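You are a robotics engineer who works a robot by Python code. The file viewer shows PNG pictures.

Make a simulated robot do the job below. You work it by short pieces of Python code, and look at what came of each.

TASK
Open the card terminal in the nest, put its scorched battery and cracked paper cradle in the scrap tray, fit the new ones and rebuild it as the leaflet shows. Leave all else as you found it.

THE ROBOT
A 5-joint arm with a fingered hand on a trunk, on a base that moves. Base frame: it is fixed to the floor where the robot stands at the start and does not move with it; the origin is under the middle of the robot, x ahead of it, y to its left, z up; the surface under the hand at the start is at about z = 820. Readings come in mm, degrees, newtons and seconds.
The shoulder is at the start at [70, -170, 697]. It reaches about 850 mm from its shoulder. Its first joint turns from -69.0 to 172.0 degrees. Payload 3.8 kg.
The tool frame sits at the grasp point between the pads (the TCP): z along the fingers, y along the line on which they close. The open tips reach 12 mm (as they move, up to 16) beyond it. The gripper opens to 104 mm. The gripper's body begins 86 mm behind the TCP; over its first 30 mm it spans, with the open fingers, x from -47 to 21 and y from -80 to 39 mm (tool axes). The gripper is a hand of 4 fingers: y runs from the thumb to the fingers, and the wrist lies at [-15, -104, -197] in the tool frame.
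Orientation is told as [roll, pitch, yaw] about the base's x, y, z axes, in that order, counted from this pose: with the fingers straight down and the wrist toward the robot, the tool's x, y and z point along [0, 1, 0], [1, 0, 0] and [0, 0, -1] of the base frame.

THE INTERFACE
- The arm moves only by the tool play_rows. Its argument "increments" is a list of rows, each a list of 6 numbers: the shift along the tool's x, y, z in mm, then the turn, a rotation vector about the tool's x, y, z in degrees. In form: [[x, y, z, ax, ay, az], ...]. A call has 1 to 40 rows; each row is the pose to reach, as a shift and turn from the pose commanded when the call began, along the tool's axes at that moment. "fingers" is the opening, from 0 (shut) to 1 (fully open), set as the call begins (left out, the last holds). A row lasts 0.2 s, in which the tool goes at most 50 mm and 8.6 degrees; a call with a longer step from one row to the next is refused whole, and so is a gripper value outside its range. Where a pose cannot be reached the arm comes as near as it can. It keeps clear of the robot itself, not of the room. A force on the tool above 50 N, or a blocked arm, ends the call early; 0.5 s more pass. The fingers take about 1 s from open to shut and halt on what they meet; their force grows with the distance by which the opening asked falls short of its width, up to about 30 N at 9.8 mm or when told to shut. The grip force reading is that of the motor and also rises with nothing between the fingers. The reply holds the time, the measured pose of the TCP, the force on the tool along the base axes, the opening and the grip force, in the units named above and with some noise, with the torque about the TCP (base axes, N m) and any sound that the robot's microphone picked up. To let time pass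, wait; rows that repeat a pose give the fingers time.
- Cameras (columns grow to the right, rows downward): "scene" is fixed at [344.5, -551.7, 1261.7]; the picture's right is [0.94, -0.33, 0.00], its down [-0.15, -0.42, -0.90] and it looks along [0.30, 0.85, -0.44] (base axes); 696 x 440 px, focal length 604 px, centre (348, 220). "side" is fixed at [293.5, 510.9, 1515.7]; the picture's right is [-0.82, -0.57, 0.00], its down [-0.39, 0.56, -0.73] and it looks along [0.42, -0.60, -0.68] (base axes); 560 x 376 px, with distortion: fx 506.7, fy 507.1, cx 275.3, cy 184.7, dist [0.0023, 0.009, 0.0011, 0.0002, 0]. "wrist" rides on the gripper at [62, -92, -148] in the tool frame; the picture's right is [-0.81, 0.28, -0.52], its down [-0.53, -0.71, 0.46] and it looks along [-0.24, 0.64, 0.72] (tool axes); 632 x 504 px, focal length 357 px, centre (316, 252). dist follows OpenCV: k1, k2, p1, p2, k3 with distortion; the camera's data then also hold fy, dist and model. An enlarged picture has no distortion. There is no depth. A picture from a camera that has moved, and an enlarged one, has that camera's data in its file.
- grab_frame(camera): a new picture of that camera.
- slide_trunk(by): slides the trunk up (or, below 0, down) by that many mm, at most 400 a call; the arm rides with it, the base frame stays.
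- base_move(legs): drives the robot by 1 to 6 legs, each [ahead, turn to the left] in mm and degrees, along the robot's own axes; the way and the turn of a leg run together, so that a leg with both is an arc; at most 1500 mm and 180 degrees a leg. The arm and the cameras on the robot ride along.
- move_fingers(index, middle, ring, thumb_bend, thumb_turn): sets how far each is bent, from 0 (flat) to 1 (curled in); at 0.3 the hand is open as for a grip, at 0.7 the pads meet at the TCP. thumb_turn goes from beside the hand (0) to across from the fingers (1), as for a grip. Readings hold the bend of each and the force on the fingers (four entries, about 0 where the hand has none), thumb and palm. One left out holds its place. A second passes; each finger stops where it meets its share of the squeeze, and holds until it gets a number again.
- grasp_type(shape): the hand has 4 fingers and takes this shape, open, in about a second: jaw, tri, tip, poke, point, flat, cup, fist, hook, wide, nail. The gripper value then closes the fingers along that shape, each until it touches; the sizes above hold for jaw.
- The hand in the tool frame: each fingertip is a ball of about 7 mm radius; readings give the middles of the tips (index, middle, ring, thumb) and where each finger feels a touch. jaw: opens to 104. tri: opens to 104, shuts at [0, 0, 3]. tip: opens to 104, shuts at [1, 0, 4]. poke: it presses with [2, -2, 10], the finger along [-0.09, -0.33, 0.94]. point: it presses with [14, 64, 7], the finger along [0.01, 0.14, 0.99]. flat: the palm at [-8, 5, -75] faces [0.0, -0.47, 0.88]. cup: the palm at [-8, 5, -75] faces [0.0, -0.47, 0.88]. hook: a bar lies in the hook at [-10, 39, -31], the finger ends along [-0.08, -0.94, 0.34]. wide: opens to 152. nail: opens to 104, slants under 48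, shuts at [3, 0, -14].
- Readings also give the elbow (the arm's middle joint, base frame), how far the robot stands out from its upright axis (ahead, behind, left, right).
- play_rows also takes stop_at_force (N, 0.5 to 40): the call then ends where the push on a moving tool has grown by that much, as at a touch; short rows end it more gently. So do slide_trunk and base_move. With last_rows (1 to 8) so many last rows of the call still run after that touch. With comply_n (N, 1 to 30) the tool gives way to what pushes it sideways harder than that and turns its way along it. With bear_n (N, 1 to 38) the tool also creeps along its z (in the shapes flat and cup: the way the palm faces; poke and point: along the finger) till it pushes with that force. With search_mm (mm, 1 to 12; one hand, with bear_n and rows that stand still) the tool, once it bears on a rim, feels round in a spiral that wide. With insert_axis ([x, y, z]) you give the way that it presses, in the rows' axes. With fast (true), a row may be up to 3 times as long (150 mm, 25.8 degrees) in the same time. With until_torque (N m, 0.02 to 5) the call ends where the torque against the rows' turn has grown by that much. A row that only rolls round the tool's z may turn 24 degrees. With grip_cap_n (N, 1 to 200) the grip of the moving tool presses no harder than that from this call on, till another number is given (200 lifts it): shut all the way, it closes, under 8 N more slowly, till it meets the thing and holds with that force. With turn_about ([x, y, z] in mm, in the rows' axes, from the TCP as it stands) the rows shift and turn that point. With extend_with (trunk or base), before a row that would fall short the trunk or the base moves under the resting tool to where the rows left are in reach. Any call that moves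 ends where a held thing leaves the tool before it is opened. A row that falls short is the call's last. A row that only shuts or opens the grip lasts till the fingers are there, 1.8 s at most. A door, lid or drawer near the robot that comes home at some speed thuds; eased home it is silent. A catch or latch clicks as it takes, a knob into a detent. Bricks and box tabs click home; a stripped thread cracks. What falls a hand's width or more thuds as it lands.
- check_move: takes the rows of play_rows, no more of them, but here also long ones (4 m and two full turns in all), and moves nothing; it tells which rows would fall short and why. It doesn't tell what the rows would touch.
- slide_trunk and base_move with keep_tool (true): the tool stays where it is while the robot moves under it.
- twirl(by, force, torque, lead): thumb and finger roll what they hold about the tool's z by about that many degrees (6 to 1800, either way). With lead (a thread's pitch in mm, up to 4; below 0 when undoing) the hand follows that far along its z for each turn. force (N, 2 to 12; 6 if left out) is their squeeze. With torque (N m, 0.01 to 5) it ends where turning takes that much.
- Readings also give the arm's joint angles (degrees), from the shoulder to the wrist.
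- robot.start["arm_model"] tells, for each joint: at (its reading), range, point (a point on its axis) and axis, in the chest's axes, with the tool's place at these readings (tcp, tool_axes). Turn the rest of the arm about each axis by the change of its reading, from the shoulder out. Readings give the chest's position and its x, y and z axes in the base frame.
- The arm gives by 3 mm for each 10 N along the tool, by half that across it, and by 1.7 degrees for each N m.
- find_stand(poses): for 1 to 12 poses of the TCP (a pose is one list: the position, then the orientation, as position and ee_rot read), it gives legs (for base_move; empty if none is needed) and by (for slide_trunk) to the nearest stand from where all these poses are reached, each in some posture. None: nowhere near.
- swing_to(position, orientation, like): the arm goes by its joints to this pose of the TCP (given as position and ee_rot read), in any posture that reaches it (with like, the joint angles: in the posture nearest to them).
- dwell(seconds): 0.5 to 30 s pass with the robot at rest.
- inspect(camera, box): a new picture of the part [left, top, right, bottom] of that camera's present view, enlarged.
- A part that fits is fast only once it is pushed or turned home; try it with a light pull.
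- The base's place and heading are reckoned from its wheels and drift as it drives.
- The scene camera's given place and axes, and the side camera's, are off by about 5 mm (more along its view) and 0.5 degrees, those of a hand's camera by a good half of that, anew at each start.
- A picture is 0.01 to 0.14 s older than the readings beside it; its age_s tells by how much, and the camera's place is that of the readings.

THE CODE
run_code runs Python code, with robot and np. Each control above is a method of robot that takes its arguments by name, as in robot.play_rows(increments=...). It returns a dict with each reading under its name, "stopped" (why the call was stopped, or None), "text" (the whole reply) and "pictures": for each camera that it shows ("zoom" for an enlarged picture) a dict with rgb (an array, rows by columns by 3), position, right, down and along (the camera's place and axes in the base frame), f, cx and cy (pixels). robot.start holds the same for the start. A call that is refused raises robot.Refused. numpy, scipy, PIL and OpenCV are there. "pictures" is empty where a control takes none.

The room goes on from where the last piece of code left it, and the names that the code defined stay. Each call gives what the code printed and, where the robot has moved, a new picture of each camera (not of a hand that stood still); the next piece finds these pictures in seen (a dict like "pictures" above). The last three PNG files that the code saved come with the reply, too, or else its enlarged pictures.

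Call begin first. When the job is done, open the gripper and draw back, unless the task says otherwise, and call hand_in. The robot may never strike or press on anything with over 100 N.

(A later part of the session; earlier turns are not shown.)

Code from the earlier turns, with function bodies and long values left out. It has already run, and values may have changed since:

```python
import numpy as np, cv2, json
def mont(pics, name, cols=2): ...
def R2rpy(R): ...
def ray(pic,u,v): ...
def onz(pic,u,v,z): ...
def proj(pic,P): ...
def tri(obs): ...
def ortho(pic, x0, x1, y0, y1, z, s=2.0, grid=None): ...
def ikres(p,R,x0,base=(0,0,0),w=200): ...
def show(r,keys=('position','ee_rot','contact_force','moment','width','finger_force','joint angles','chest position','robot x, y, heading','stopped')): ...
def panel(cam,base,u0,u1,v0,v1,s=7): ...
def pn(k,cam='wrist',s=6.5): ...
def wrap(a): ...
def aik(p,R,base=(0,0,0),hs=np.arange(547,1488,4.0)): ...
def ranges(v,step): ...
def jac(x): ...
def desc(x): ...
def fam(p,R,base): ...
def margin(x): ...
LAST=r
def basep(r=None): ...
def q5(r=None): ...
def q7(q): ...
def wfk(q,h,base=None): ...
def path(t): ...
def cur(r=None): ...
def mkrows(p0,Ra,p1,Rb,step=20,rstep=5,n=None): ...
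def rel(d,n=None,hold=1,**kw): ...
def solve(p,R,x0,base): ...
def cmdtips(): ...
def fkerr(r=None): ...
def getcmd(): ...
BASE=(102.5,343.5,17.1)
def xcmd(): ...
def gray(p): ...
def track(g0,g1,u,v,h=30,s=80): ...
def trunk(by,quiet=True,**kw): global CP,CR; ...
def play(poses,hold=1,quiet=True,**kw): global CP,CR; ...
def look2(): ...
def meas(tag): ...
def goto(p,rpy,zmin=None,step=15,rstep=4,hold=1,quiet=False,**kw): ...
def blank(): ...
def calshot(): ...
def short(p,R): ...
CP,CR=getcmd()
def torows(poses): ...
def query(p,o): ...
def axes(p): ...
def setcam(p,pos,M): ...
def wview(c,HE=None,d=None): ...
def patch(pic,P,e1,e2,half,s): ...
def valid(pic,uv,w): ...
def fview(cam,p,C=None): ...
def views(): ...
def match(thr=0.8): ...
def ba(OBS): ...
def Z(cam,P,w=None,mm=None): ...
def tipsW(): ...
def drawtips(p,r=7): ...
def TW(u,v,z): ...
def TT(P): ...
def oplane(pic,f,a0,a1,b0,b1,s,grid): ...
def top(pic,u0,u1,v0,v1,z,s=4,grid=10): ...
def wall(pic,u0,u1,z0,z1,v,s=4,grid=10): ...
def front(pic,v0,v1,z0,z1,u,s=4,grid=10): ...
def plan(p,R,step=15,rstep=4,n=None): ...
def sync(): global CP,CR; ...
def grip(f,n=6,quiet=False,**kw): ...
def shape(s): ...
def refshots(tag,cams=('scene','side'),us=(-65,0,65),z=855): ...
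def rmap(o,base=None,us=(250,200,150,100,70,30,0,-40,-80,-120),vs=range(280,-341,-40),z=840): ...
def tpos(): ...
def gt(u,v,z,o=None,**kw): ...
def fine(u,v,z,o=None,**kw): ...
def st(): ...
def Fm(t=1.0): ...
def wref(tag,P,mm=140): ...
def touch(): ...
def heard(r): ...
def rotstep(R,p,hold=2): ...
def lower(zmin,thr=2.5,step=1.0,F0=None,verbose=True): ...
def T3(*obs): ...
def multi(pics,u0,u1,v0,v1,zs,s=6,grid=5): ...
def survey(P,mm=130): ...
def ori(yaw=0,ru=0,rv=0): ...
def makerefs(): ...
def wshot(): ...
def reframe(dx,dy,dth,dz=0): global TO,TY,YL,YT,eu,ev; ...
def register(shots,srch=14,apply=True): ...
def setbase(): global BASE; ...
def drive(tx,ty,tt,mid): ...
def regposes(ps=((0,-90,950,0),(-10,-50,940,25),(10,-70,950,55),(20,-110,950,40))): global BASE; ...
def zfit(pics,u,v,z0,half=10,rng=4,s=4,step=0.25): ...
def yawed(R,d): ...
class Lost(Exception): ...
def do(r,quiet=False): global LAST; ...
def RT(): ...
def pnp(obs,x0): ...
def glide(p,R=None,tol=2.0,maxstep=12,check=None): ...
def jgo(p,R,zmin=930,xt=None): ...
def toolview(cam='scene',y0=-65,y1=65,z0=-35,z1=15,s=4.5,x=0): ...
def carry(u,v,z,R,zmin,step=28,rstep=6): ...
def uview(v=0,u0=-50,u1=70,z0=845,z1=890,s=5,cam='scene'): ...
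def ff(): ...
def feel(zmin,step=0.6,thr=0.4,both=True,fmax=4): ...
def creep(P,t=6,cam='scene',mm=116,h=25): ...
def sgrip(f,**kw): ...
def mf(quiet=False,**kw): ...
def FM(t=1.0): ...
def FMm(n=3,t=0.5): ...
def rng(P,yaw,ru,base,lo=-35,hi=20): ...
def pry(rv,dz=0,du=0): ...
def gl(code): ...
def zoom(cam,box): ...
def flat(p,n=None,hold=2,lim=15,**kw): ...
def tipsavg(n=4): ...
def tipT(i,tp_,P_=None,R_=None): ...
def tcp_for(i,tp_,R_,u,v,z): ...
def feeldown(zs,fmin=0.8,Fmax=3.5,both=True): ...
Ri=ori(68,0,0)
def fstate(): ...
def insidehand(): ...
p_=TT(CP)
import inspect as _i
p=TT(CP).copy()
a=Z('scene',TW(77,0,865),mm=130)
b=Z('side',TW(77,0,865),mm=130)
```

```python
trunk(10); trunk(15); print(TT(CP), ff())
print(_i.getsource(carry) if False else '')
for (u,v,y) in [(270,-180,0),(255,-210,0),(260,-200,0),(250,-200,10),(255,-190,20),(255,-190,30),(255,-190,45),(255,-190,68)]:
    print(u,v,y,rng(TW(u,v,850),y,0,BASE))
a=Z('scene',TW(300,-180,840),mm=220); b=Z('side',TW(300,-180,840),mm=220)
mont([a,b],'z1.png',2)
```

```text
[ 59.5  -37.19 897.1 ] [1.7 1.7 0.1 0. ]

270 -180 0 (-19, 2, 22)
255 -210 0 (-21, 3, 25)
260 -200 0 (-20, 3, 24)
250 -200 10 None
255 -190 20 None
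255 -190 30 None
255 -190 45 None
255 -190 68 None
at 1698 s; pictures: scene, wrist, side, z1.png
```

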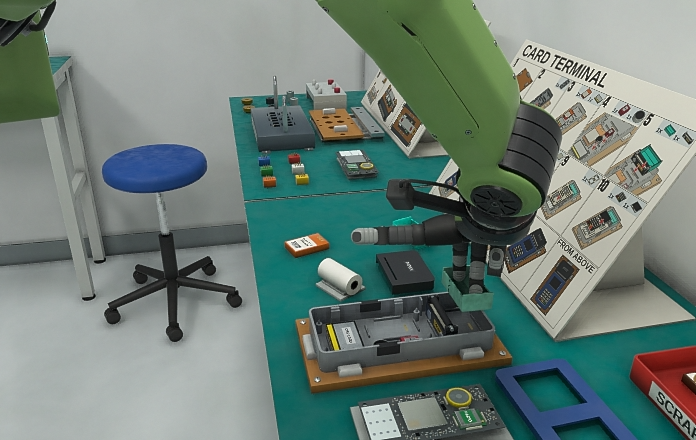

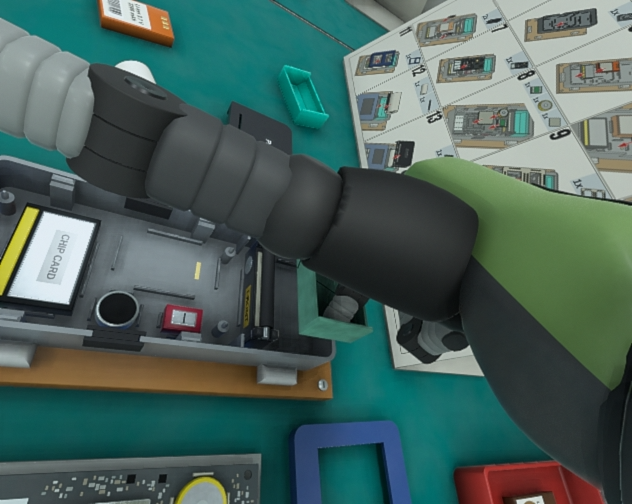

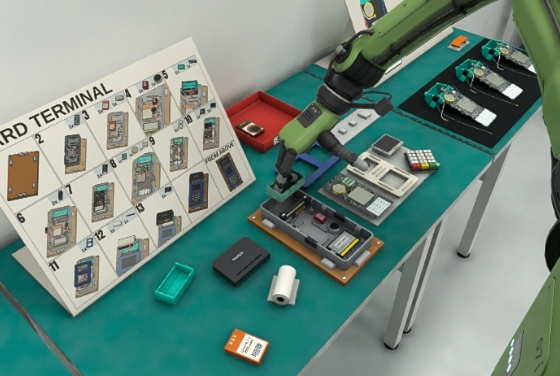

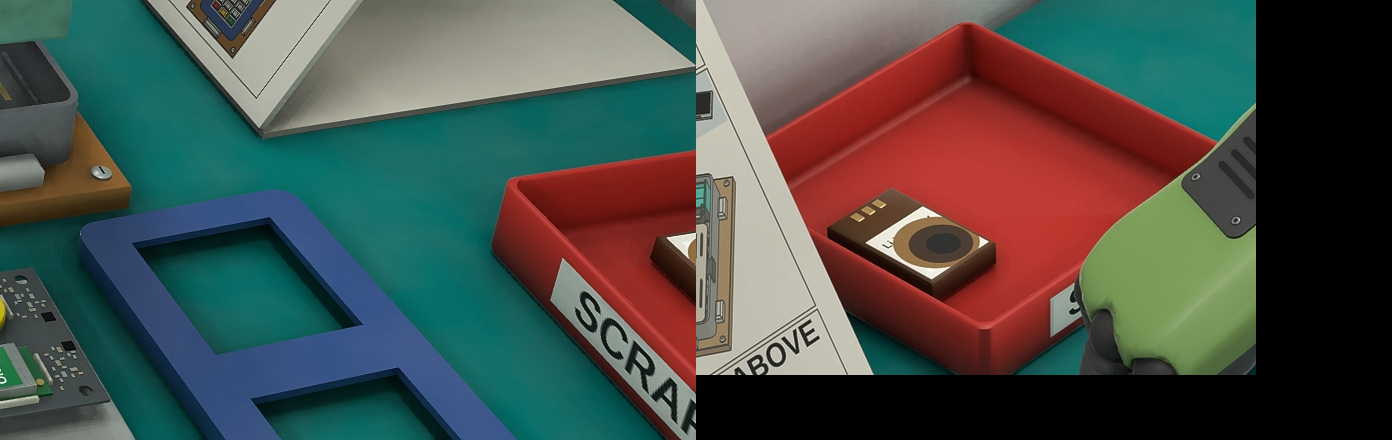

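```python
r=carry(110,-80,897,ori(35),890); st(); print(ff())
```

```text
carried in 2.3 s  [[11.4, 61.4, 1.6], [-12.2, 8.3, 4.8], -, -] 155.2
T cmd [110. -80. 897.] [ 0.    0.   28.73] read [109.84 -80.77 896.4 ] [0.2, 0.0, 29.1] F [-0.3, 0.8, 0.1] w 155.2 
[1.4 1.4 0.  0. ]
at 1700 s; pictures: scene, wrist, side
```

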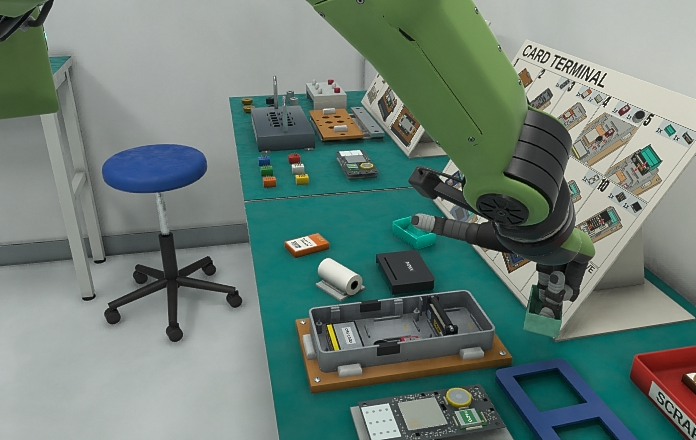

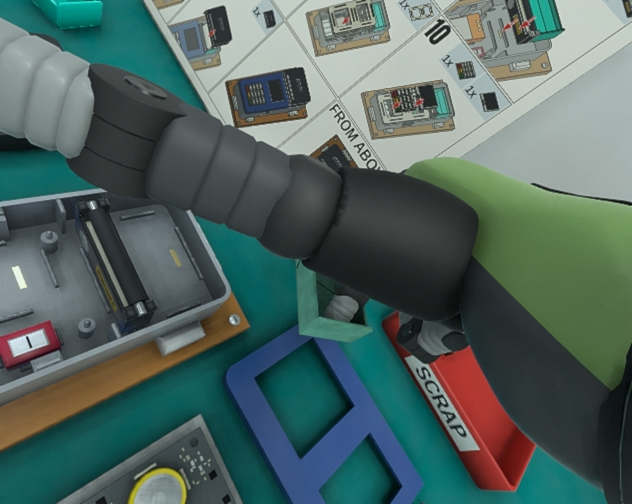

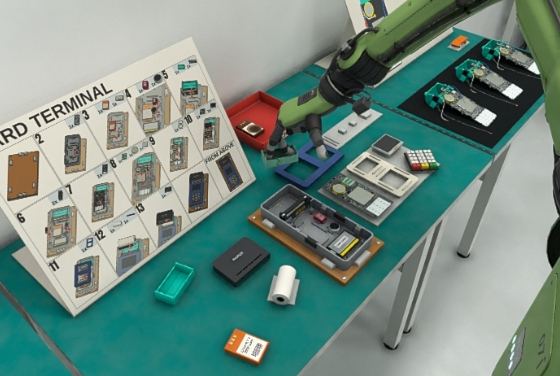

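```python
r=carry(170,-150,897,ori(5),890); st(); print(ff())
r=carry(254,-197,890,ori(0),885); st(); print(ff())
b=Z('side',TW(290,-190,850),mm=220)
mont([b],'z1.png',1)
```

```text
carried in 2.3 s  [[11.2, 60.4, 9.6], [-12.8, 6.6, 4.3], -, -] 156.0
T cmd [ 170. -150.  897.] [ 0.    0.   -1.27] read [ 169.78 -149.23  896.4 ] [0.1, -0.1, -1.3] F [0.0, 0.5, 0.6] w 156.0 
[1.8 1.8 0.  0. ]
Traceback (most recent call last):
  File "code190", line 2, in <module>
    r=carry(254,-197,890,ori(0),885); st(); print(ff())
  File "code75", line 3, in carry
    t0=LAST['time']; goto(TW(u,v,z),R,zmin=zmin,step=step,rstep=rstep,hold=0,quiet=True); print('carried in %.1f s'%(LAST['time']-t0),touch(),LAST['width'])
                     ~~~~^^^^^^^^^^^^^^^^^^^^^^^^^^^^^^^^^^^^^^^^^^^^^^^^^^^^^^^^^^^^^^^
  File "code23", line 20, in goto
    r=play(pl[:k],hold=hold,**kw)
  File "code21", line 42, in play
    r=do(robot.play_rows(increments=rows+[rows[-1]]*hold,**kw),quiet)
         ~~~~~~~~~~~~~~~^^^^^^^^^^^^^^^^^^^^^^^^^^^^^^^^^^^^^^
Refused: row 1 steps farther than a row can; nothing moved
at 1706 s; pictures: scene, wrist, side
```

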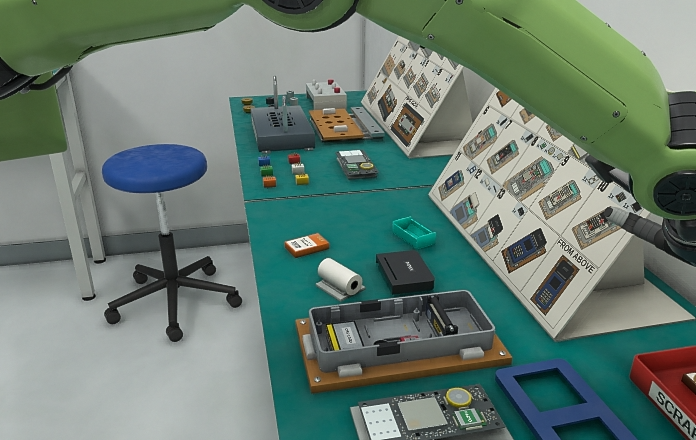

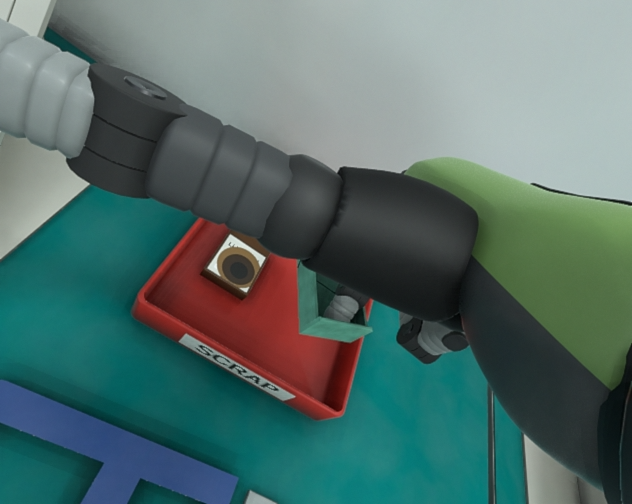

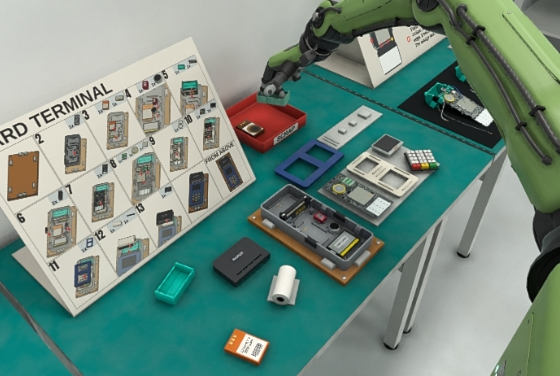

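```python
st(); print(ff()); print(LAST['text'][:900])
print(fam(TW(254,-197,890),ori(0),BASE))
print(rng(TW(254,-197,890),0,0,BASE), rng(TW(254,-197,845),0,0,BASE))
```

```text
T cmd [ 233.   -185.25  915.35] [ 0.    0.   -5.02] read [ 232.93 -186.56  914.4 ] [-0.3, 0.1, -4.8] F [-0.1, 0.6, 0.1] w 156.1 
[1.7 1.7 0.  0. ]
time: 1705.5
position: [806.7, -242.1, 914.4]
ee_rot: [-0.3, 0.1, -4.8]
contact_force: [-0.1, 0.6, 0.1]
moment: [0.0, -0.01, 0.02]
width: 156.1
finger_force: 1.5
shape: fingers
bend: [0.33, 0.64, 1.0, 0.0, 0.02]
finger forces: [1.7, 1.7, 0.0, 0.0, 0.0, 0.0]
fingertips: [[6.9, 54.5, 4.2], [-10.8, 12.5, 5.8], [-25.8, -10.5, -62.6], [107.0, -46.2, -89.9]]
touch: [[11.0, 62.3, 9.6], [-14.0, 7.6, 4.5], -, -]
joint angles: [-61.8, 129.5, 0.0, 54.9, 0.0, 23.3, 141.9]
elbow: [472.6, -136.4, 1245.0]
joints allow a turn about the tool's z of: [0.0, 0.0]
trunk travel left (down, up): [-620.0, 320.0]
robot x, y, heading: [127.6, 238.8, 10.0]
stands out: [649.0, 272.0, 309.0, 641.0]
chest position: [129.1, 237.3, 1169.1]
chest axes: [[0.9849, 0.173, 0.0002], [-0.173, 0.9849, 0.0006], [-0.0001, -0.0006, 1.0]]
[ -62.83  131.59   43.74   33.26  145.42 1097.7 ]
(-31, 3, 35) (-22, 3, 26)
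at 1706 s; pictures: none, as the robot has not moved
```

```python
pl=plan(TW(254,-197,890),ori(0),8,2)
print([(TT(q[0]).round(1)) for q in pl])
```

```text
[array([ 238.2, -188.2,  924.4]), array([ 243.5, -191.1,  934.7]), array([ 248.7, -194.1,  946.4]), array([ 254. , -197. ,  959.9])]
at 1706 s; pictures: none, as the robot has not moved
```

```python
r=carry(254,-197,890,ori(0),885,step=8,rstep=2); st(); print(ff())
b=Z('side',TW(290,-190,850),mm=220)
mont([b],'z1.png',1)
```

```text
carried in 2.7 s  [[10.0, 62.2, 7.6], [-13.7, 8.1, 4.4], -, -] 156.2
T cmd [ 254. -197.  890.] [ 0.    0.   -6.27] read [ 253.86 -196.63  891.  ] [-0.1, 0.1, -6.2] F [0.0, 0.0, -0.1] w 156.2 
[1.3 1.3 0.  0. ]
at 1708 s; pictures: scene, wrist, side, z1.png
```

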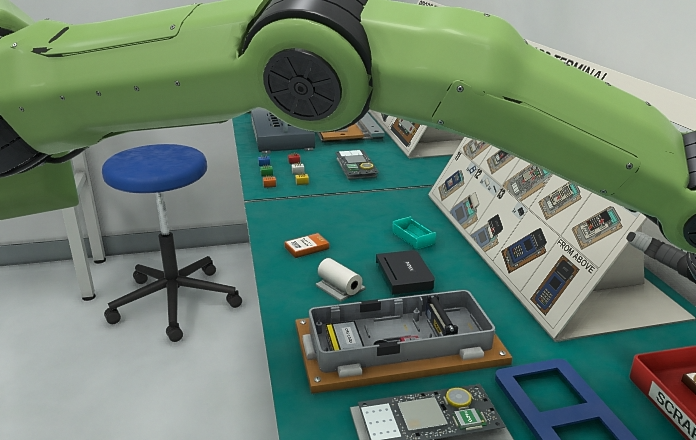

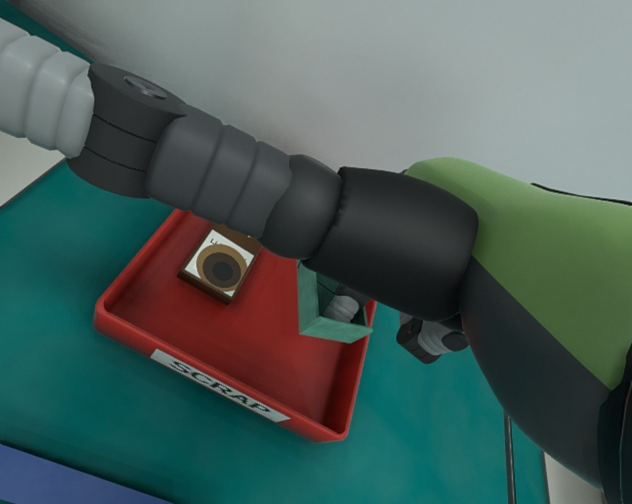

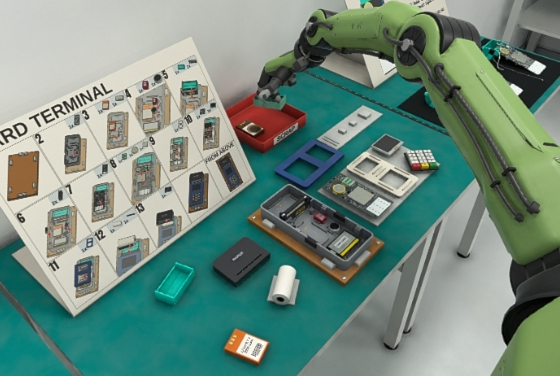

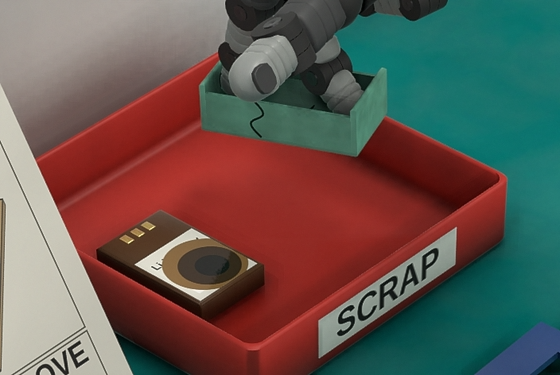

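```python
trunk(-25); print(FM(0.5)); trunk(-13); print(TT(CP),FM(0.5),ff())
b=Z('side',TW(290,-190,840),mm=200)
mont([b],'z1.png',1)
```

```text
(array([ 0.1 ,  0.04, -0.5 ]), array([ 0.02,  0.02, -0.02]))
[ 254. -197.  852.] (array([-0.44,  0.14,  0.05]), array([ 0.  , -0.02, -0.01])) [1.5 1.7 0.1 0. ]
at 1711 s; pictures: scene, wrist, side, z1.png
```

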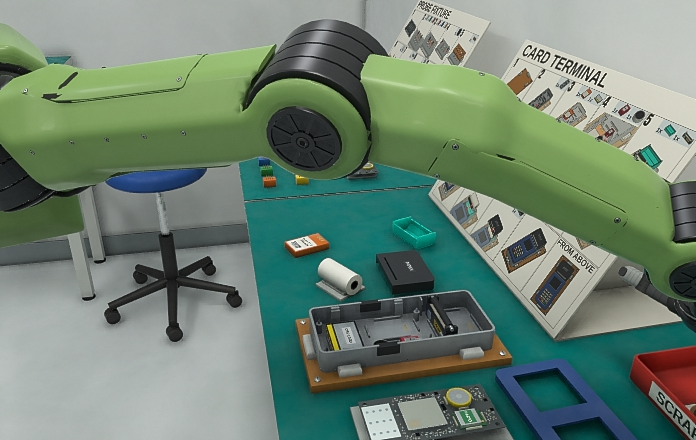

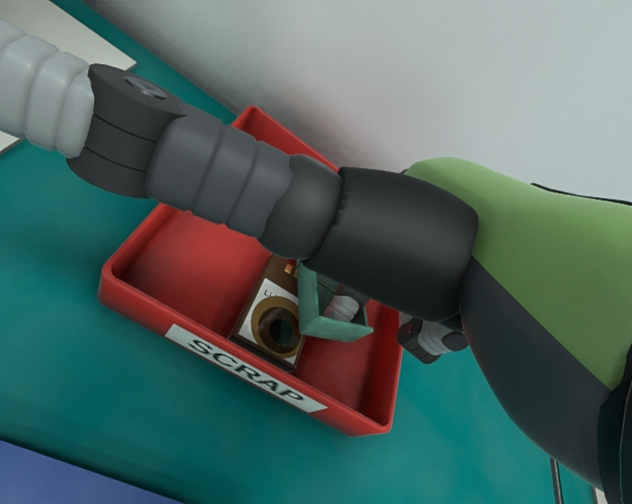

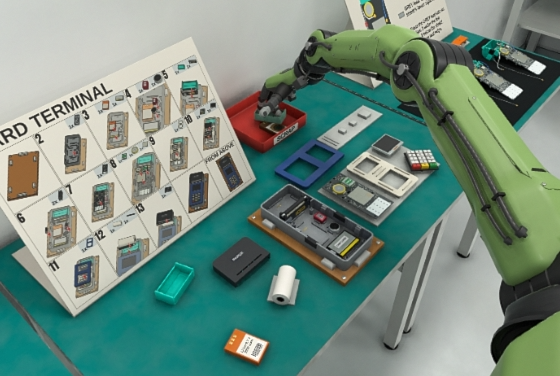

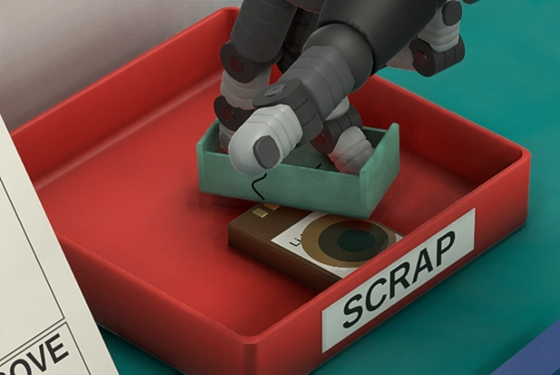

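```python
print(LAST['text'][:700])
prev=dict(seen)
trunk(25); print(TT(CP),FM(0.5),ff(),heard(LAST))
b=Z('side',TW(290,-180,835),mm=200); a=Z('scene',TW(260,-130,835),mm=120); w=robot.grab_frame(camera='wrist')['pictures']['wrist']
mont([a,b],'z1.png',2)
```

```text
time: 1711.2
position: [826.8, -254.4, 851.9]
ee_rot: [-0.2, 0.1, -6.2]
contact_force: [0.7, 0.4, 0.0]
mean force: [-0.44, 0.14, 0.05]
moment: [0.0, -0.02, -0.01]
width: 155.5
finger_force: 2.1
shape: fingers
bend: [0.33, 0.64, 1.0, 0.0, 0.02]
finger forces: [1.5, 1.7, 0.1, 0.1, 0.0, 0.1]
fingertips: [[6.8, 55.4, 3.1], [-10.7, 12.5, 5.9], [-25.8, -10.5, -62.6], [107.0, -46.2, -89.9]]
touch: [[11.0, 61.1, 1.3], [-13.5, 8.1, 5.6], -, -]
joint angles: [-63.1, 131.7, 0.0, 43.9, 0.0, 33.0, 145.4]
elbow: [482.5, -130.3, 1138.7]
trunk travel left (down, up): [-512.0, 428.0]
robot x, y, heading: [127.7, 238.8, 10.0]
stands out: [665.0, 272.0, 309.0, 658.0]
chest position: [128.7, 239.0, 1063.0]
ches
[ 254. -197.  877.] (array([ 0.09, -0.24,  0.23]), array([ 0.02,  0.02, -0.02])) [1.8 1.8 0.  0. ] []
at 1713 s; pictures: scene, wrist, side, z1.png
```

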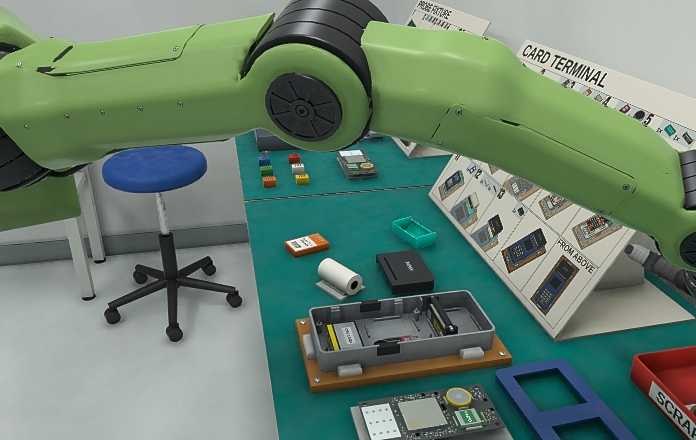

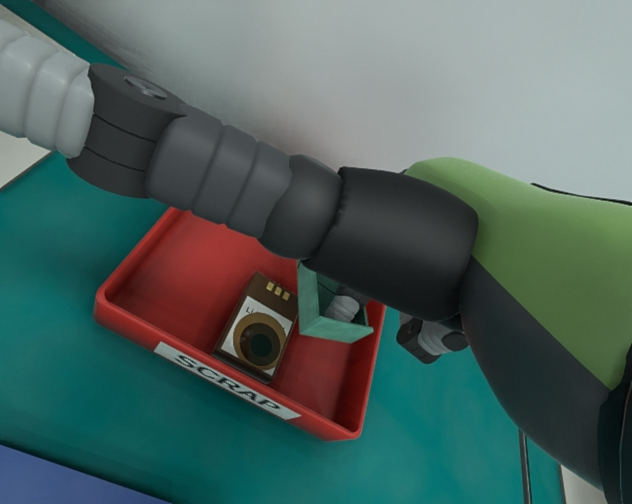

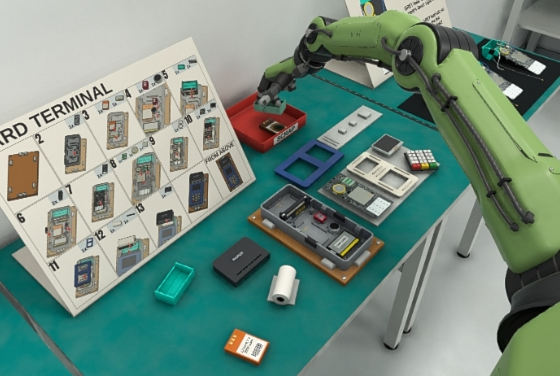

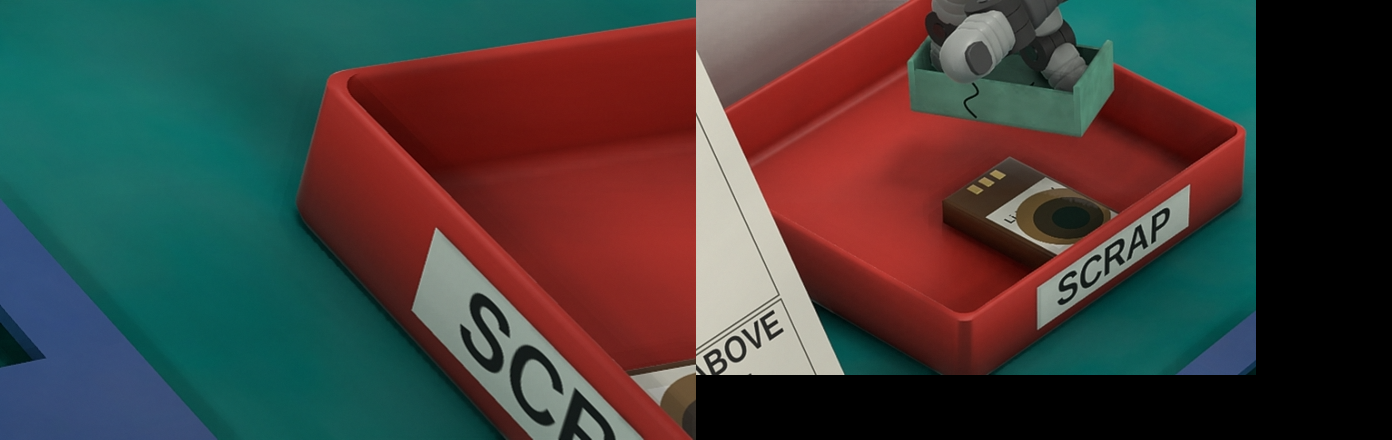

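```python
b=Z('side',TW(295,-180,835),mm=220); w=robot.grab_frame(camera='wrist')['pictures']['wrist']
t1=top(b,210,390,-270,-90,834,s=3,grid=20); t2=top(w,210,390,-270,-90,834,s=3,grid=20)
mont([t1,t2],'z1.png',2)
for (u,v) in [(254,-140),(260,-135),(270,-135),(280,-140),(290,-150),(285,-200),(275,-215)]:
    print(u,v,[ (y,rng(TW(u,v,845),y,0,BASE)) for y in (-20,-10,0,10)])
```

```text
254 -140 [(-20, (-35, -19, 17)), (-10, (-30, -8, 23)), (0, (-25, 2, 28)), (10, (-17, 7, 25))]
260 -135 [(-20, (-35, -20, 16)), (-10, (-29, -9, 21)), (0, (-24, 1, 26)), (10, (-14, 4, 19))]
270 -135 [(-20, (-35, -21, 15)), (-10, (-28, -9, 20)), (0, (-21, 1, 23)), (10, None)]
280 -140 [(-20, (-34, -21, 14)), (-10, (-27, -10, 18)), (0, (-19, 0, 20)), (10, None)]
290 -150 [(-20, (-33, -21, 13)), (-10, (-25, -10, 16)), (0, (-14, 0, 15)), (10, None)]
285 -200 [(-20, (-30, -17, 14)), (-10, (-21, -7, 15)), (0, None), (10, None)]
275 -215 [(-20, (-30, -15, 16)), (-10, (-22, -6, 17)), (0, None), (10, None)]
at 1713 s; pictures: z1.png
```

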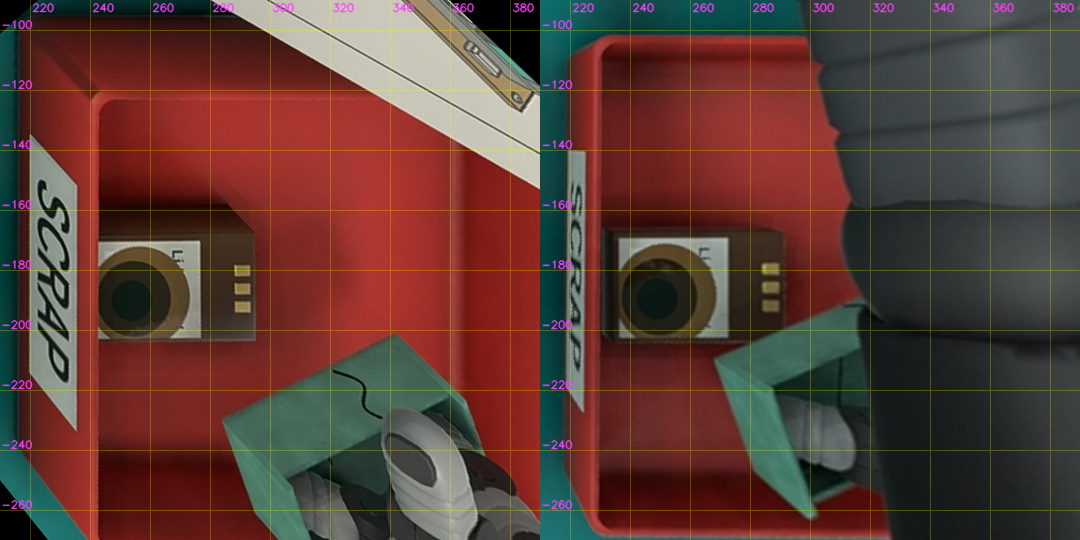

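```python
def onplane(pic,x,y,axis,val):
    d=np.array(pic['along'])+np.array(pic['right'])*(x-pic['cx'])/pic['f']+np.array(pic['down'])*(y-pic['cy'])/pic['f']
    o=TT(np.array(pic['position'],float)); d2=TT(np.array(pic['position'],float)+d)-o
    return o+d2*(val-o[axis])/d2[axis]
sc=robot.grab_frame(camera='scene')['pictures']['scene']; sd=robot.grab_frame(camera='side')['pictures']['side']
print(T3((sc,556,337),(sd,256,177)))
print(onplane(sc,556,337,2,822.3))
for xy in [(256,177),(225,108),(193,38)]: print(onplane(sd,*xy,1,-34))
for xy in [(556,337),(600,277),(633,232)]: print(onplane(sc,*xy,1,-34))
Rt=ori(-10,0,-9); P=TW(243,-130,846)
for nm,t in [('thumb',[107,-46,-90]),('thumb end',[116,-46,-90]),('cam',[85,-92,-148]),('cr',[-2,36,15]),('cr front',[-14,6.5,15]),('cr rear',[10,65.5,15])]:
    print(nm,TT(P+Rt@np.array(t,float)).round(1))
```

```text
(array([170.1, -45.4, 831. ]), array([0.8, 0.8]))
[178.53 -34.7  822.3 ]
[158.65 -34.   844.64]
[232.97 -34.   975.04]
[ 302.3   -34.   1093.51]
[179.04 -34.   821.7 ]
[221.72 -34.   898.81]
[251.8  -34.   953.15]
thumb [202.5 -16.6 930.7]
thumb end [204.1  -7.8 931. ]
cam [144.9 -30.3 980.3]
cr [ 280.  -138.2  836.7]
cr front [ 249.3 -144.9  831.8]
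cr rear [ 310.8 -131.5  841.5]
at 1713 s; pictures: none, as the robot has not moved
```

```python
print(fam(TW(243,-130,877),Rt,BASE))
r=carry(243,-130,877,Rt,875,step=8,rstep=2); st(); print(ff())
trunk(-20); print(TT(CP),FM(0.5))
b=Z('side',TW(290,-160,840),mm=200)
mont([b],'z1.png',1)
```

```text
[ -64.4   133.93   71.72   -6.24  156.48 1179.55]
carried in 6.9 s  [[11.1, 60.2, 0.7], [-13.2, 7.6, 5.0], -, -] 155.5
T cmd [ 243. -130.  877.] [  1.58  -8.86 -16.39] read [ 243.   -130.82  876.9 ] [1.5, -8.8, -16.2] F [0.1, 0.0, 0.2] w 155.5 
[1.6 1.5 0.1 0. ]
[ 243. -130.  857.] (array([-0.13,  0.21,  0.17]), array([-0.01,  0.  ,  0.  ]))
at 1721 s; pictures: scene, wrist, side, z1.png
```

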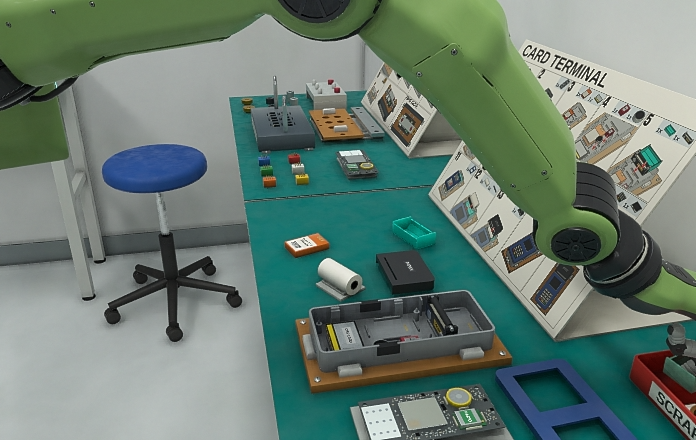

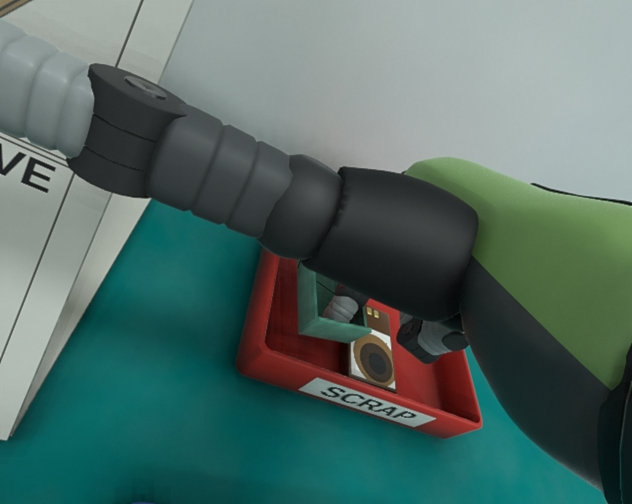

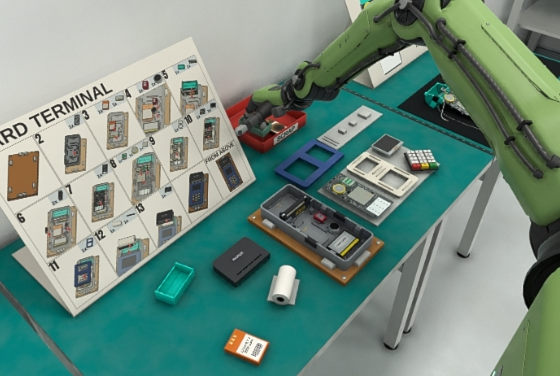

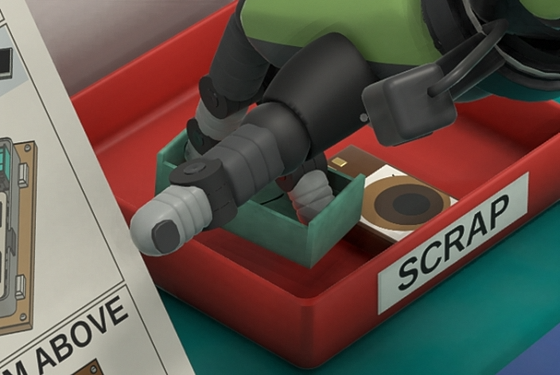

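```python
feeldown([851,847,844,842,840.5,839,837.5,836],fmin=9,Fmax=0.9)
b=Z('side',TW(280,-150,840),mm=160)
mont([b],'z1.png',1)
```

```text
851.0 [0.9 0.9 0.  0. ]  [[11.1, 61.3, 8.8], [-13.6, 7.1, 4.7], -, -] [ 0.01 -0.03  0.02] []
847.0 [1.7 1.8 0.1 0. ]  [[10.4, 59.5, 9.3], [-12.8, 6.4, 3.7], -, -] [ 0.26  0.6  -0.17] []
844.0 [1.7 1.9 0.1 0. ]  [[10.6, 59.9, 8.1], [-14.0, 5.7, 4.6], -, -] [ 0.02 -0.04 -0.05] []
842.0 [1.8 1.7 0.  0.1]  [[11.0, 60.1, 8.6], [-14.0, 6.0, 4.1], -, -] [ 0.25 -0.05 -0.23] []
840.5 [1.4 1.3 0.  0. ]  [[10.6, 58.6, 8.5], [-13.3, 5.7, 5.0], -, -] [-0.09 -0.18 -0.22] []
839.0 [1.6 1.6 0.  0. ]  [[10.6, 59.4, 9.2], [-14.6, 7.2, 5.1], -, -] [-0.26  0.14 -0.21] []
837.5 [1.8 2.1 0.1 0. ]  [[11.3, 59.1, 8.8], [-14.5, 5.8, 4.9], -, -] [ 0.15 -0.05  0.63] []
836.0 [2.2 3.9 0.  0. ]  [[10.9, 60.0, 10.1], [-11.0, 7.4, 8.7], -, -] [0.15 0.46 2.78] []
at 1731 s; pictures: scene, wrist, side, z1.png
```

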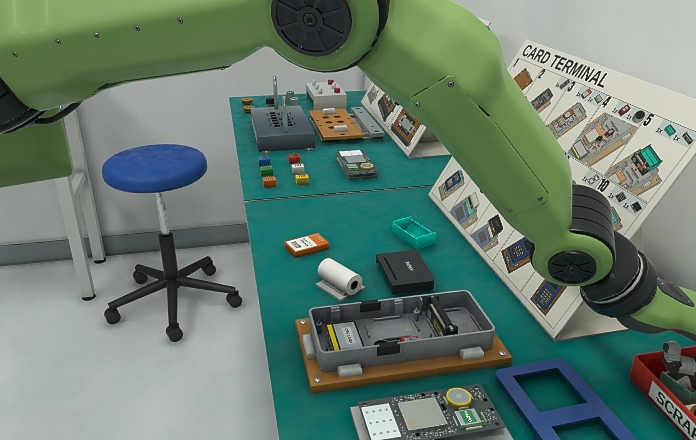

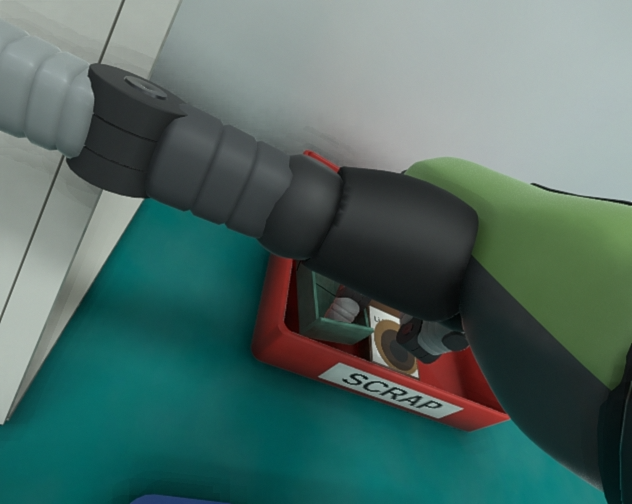

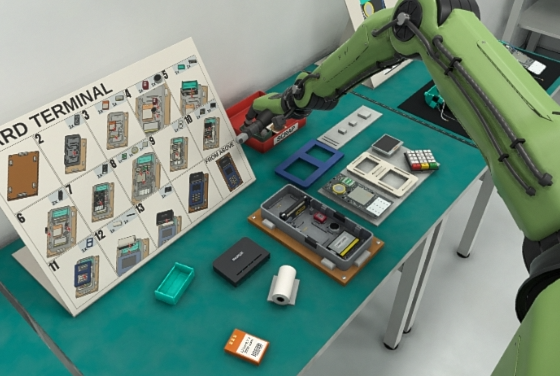

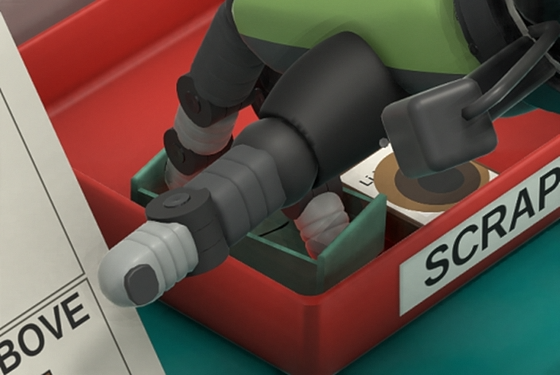

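```python
trunk(1.5)
mf(middle=0.55); print(ff(), heard(LAST))
for dz in (5,8,12): trunk(dz); print(TT(CP).round(1),ff(),FM(0.5)[0],heard(LAST))
b=Z('side',TW(280,-150,840),mm=160)
mont([b],'z1.png',1)
```

```text
{'middle': 0.55} [0.31, 0.59, 1.0, 0.0, 0.02] [[6.3, 56.7, 3.0], [-11.1, 21.3, 4.4], [-25.8, -10.5, -62.6], [107.0, -46.2, -89.9]] [0.  0.1 0.  0. ]
[0.  0.1 0.  0. ] []
[ 243.  -130.   842.5] [0.  0.  0.1 0.1] [-0.03  0.33 -0.2 ] []
[ 243.  -130.   850.5] [0.1 0.  0.  0. ] [-0.16  0.03  0.05] []
[ 243.  -130.   862.5] [0.  0.  0.  0.2] [ 0.1  -0.15  0.  ] []
at 1737 s; pictures: scene, wrist, side, z1.png
```

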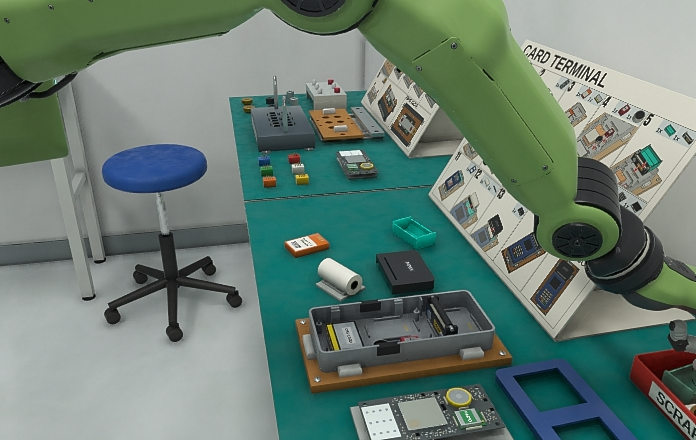

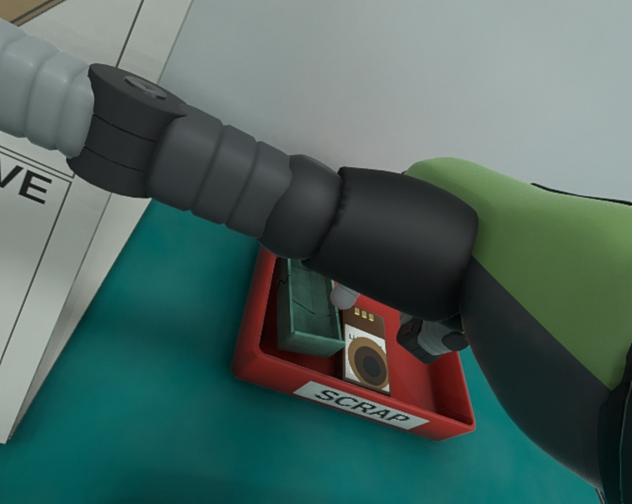

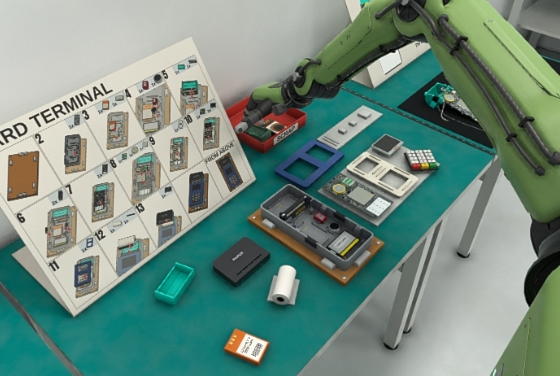

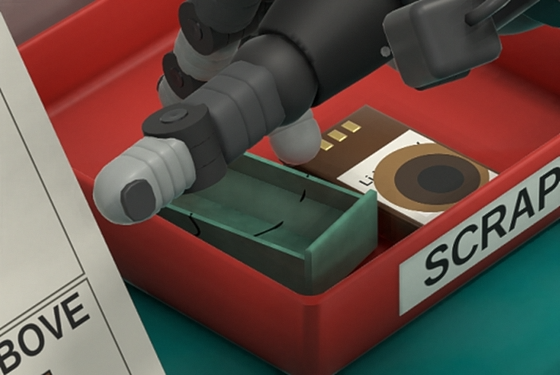

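```python
trunk(50)
r=carry(150,-130,930,ori(0),910,step=12,rstep=3); st()
shape('jaw')
r=gt(20,-70,930,ori(20),zmin=925); st()
w=robot.grab_frame(camera='wrist')['pictures']['wrist']
a=Z('wrist',TW(30,0,840),mm=170); b=Z('side',TW(290,-170,840),mm=200)
mont([a,b],'z1.png',2)
```

```text
carried in 5.4 s - 157.3
T cmd [ 150. -130.  930.] [ 0.    0.   -6.27] read [ 150.44 -130.73  929.9 ] [0.2, 0.0, -6.0] F [0.3, 0.0, 0.6] w 157.3 
T cmd [ 20. -70. 930.] [ 0.    0.   13.73] read [ 20.58 -70.45 930.3 ] [0.0, 0.0, 13.8] F [-0.5, -0.1, -0.1] w 98.0
at 1749 s; pictures: scene, wrist, side, z1.png
```

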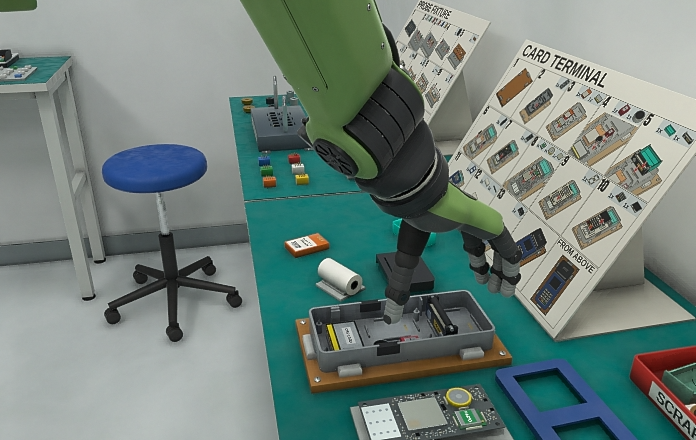

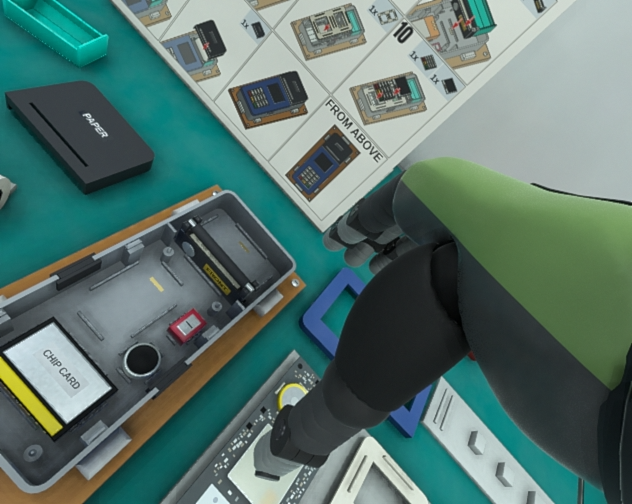

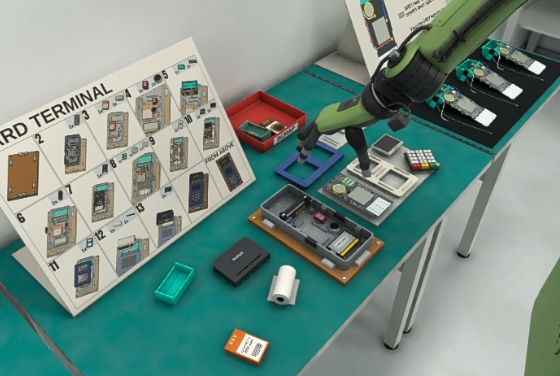

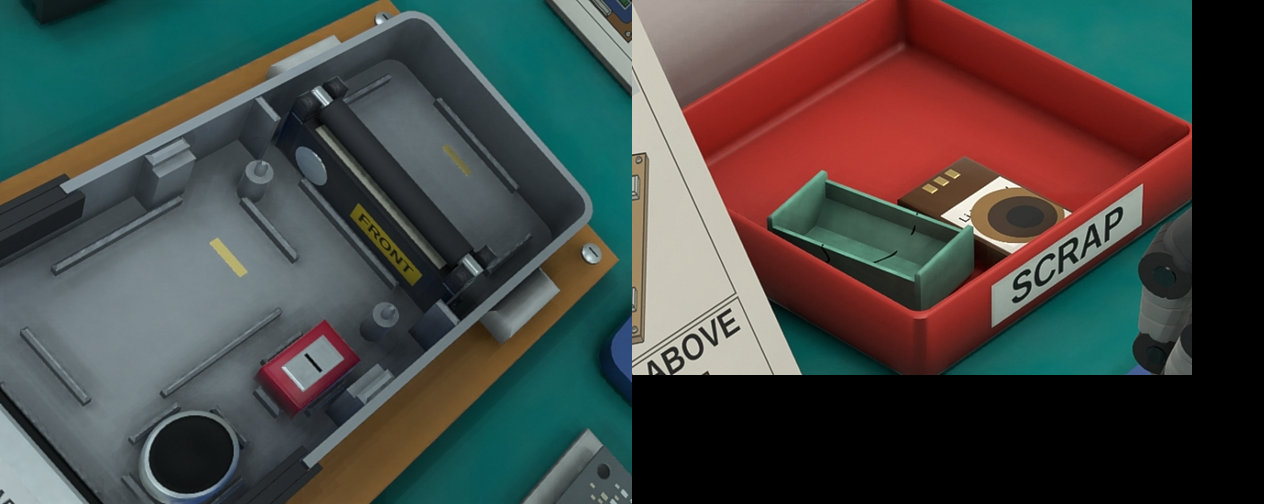

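```python
print(TW(0,0,0),TW(-67,246,0),TW(97,245,0))
```

```text
[595.54 -31.22   0.  ] [555.81 220.63   0.  ] [718.72 201.72   0.  ]
at 1749 s; pictures: none, as the robot has not moved
```

```python
def okp(u,v,z,R,b):
    x=fam(TW(u,v,z),R,b)
    return x
poses={'batpick':(-65,243,829,ori(6,0,-8)),'batseat':(-1.4,9.6,841.5,ori(-5,0,-8)),
 'crpick':(93.5,209,837,ori(87)),'crseat':(61,-34,850,ori(68)),'crpick2':(101,281,837,ori(-93))}
out=[]
for bx in (40,70,100,130):
  for by in (300,340,380,420,460,500,540):
    for bt in (0,10,17,25,35):
        b=(bx,by,bt); r={k:okp(*p,b) for k,p in poses.items()}
        s=''.join('1' if r[k] is not None else '0' for k in poses)
        out.append((b,s,r))
for b,s,r in out:
    if s[:4]=='1111': print(b,s,[ (round(r[k][0]),round(r[k][5])) for k in list(poses)[:4]])
print('--')
from collections import Counter
print(Counter(s for b,s,r in out))
```

```text
(70, 380, 25) 11110 [(-55, 1178), (-33, 1389), (-46, 1074), (-55, 1156)]
(70, 420, 25) 11110 [(-36, 1268), (-35, 1379), (-49, 1083), (-54, 1062)]
--
Counter({'11000': 39, '01000': 23, '00110': 22, '01010': 17, '01100': 14, '00100': 8, '11010': 4, '00010': 3, '01110': 3, '10110': 2, '11110': 2, '11100': 2, '00000': 1})
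at 1749 s; pictures: none, as the robot has not moved
```

```python
P4={'batpick':(-65,243,829,6,-8),'batseat':(-1.4,9.6,841.5,-5,-8),'crpick':(93.5,209,837,87,0),'crseat':(61,-34,850,68,0)}
def score(b,keys=P4,dy=4,dp=10):
    res={}
    for k in keys:
        u,v,z,y,p=P4[k]; ok=0; hs=[]
        for du,dv,dyy in [(0,0,0),(dp,0,0),(-dp,0,0),(0,dp,0),(0,-dp,0),(0,0,dy),(0,0,-dy)]:
            x=fam(TW(u+du,v+dv,z),ori(y+dyy,0,p),b)
            if x is not None: ok+=1; hs.append(x[5])
        res[k]=(ok,round(np.ptp(hs)) if hs else None, round(hs[0]) if hs else None)
    return res
import time
t0=time.time()
for bx in (50,70,90):
  for by in (360,390,420):
    for bt in (22,28,34):
        s=score((bx,by,bt))
        if min(v[0] for v in s.values())>=5: print((bx,by,bt),s)
print(time.time()-t0)
```

```text
(50, 360, 28) {'batpick': (6, 12, 1191), 'batseat': (5, 38, 1402), 'crpick': (7, 51, 1068), 'crseat': (7, 41, 1160)}
(50, 390, 28) {'batpick': (7, 86, 1201), 'batseat': (7, 54, 1390), 'crpick': (7, 51, 1076), 'crseat': (7, 77, 1107)}
(90, 390, 22) {'batpick': (7, 10, 1166), 'batseat': (7, 56, 1381), 'crpick': (7, 47, 1074), 'crseat': (7, 37, 1163)}
(90, 420, 22) {'batpick': (7, 73, 1198), 'batseat': (7, 40, 1375), 'crpick': (7, 46, 1085), 'crseat': (7, 58, 1116)}
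0.4795830249786377
at 1749 s; pictures: none, as the robot has not moved
```

```python
gt(0,-70,1030,ori(10),zmin=930); st()
def drive2(tx,ty,tt,mid):
    bx,by,bt=LAST['robot x, y, heading']
    A=np.array([[np.cos(np.radians(bt)),np.cos(np.radians(mid))],[np.sin(np.radians(bt)),np.sin(np.radians(mid))]])
    d=np.linalg.solve(A,[tx-bx,ty-by]); print('legs',d)
    r=do(robot.base_move(legs=[[float(d[0]),0],[0,float(mid-bt)],[float(d[1]),0],[0,float(tt-mid)]]))
    setbase(); sync(); return r
r=drive2(90,400,22,60); print(r['stopped'],BASE); st()
for p in ((0,-90,950,0),(-10,-50,940,25),(10,-70,950,55),(20,-110,950,40),(0,-40,950,10),(0,-30,950,40),(30,-40,950,65)):
    print(p,fam(TW(*p[:3]),ori(p[3]),BASE))
```

```text
T cmd [  -0.  -70. 1030.] [0.   0.   3.73] read [  -0.02  -70.7  1029.9 ] [0.2, 0.0, 3.8] F [1.3, 0.3, 0.3] w 98.0 
legs [-147.72  215.76]
position [611.3, 160.9, 1031.4] | ee_rot [0.2, -0.2, 15.6] | contact_force [0.3, 0.1, 0.4] | moment [0.01, -0.03, -0.04] | width 98.0 | finger_force 0.0 | joint [-53.6, 100.7, 0.0, 113.7, 0.0, -27.3, 105.7] | chest [94.3, 399.3, 1442.3] | robot [93.2, 403.7, 21.8] | stopped None
BASE (92.0, 404.9, 21.6599045620837) [(94.3, 399.3, np.float64(21.6599045620837))]
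None (92.0, 404.9, 21.6599045620837)
T cmd [  -4.99  193.14 1030.67] [ 0.21 -0.18 15.59] read [  -5.31  192.69 1031.4 ] [0.2, -0.2, 15.6] F [0.3, 0.1, 0.4] w 98.0 
(0, -90, 950, 0) [ -53.03   78.87   67.7     5.6   101.34 1426.57]
(-10, -50, 940, 25) [ -52.71   79.58   66.73   21.48   81.91 1411.14]
(10, -70, 950, 55) [ -56.05   90.31   48.63   57.26   68.12 1330.35]
(20, -110, 950, 40) [ -53.87   87.99   43.65   53.59   78.28 1323.54]
(0, -40, 950, 10) [ -52.34   79.39   73.85    5.28   93.69 1429.99]
(0, -30, 950, 40) [ -54.28   84.8    64.88   32.38   75.07 1395.19]
(30, -40, 950, 65) [ -56.64   96.     48.66   62.73   65.34 1301.84]
at 1759 s; pictures: scene, wrist, side
```

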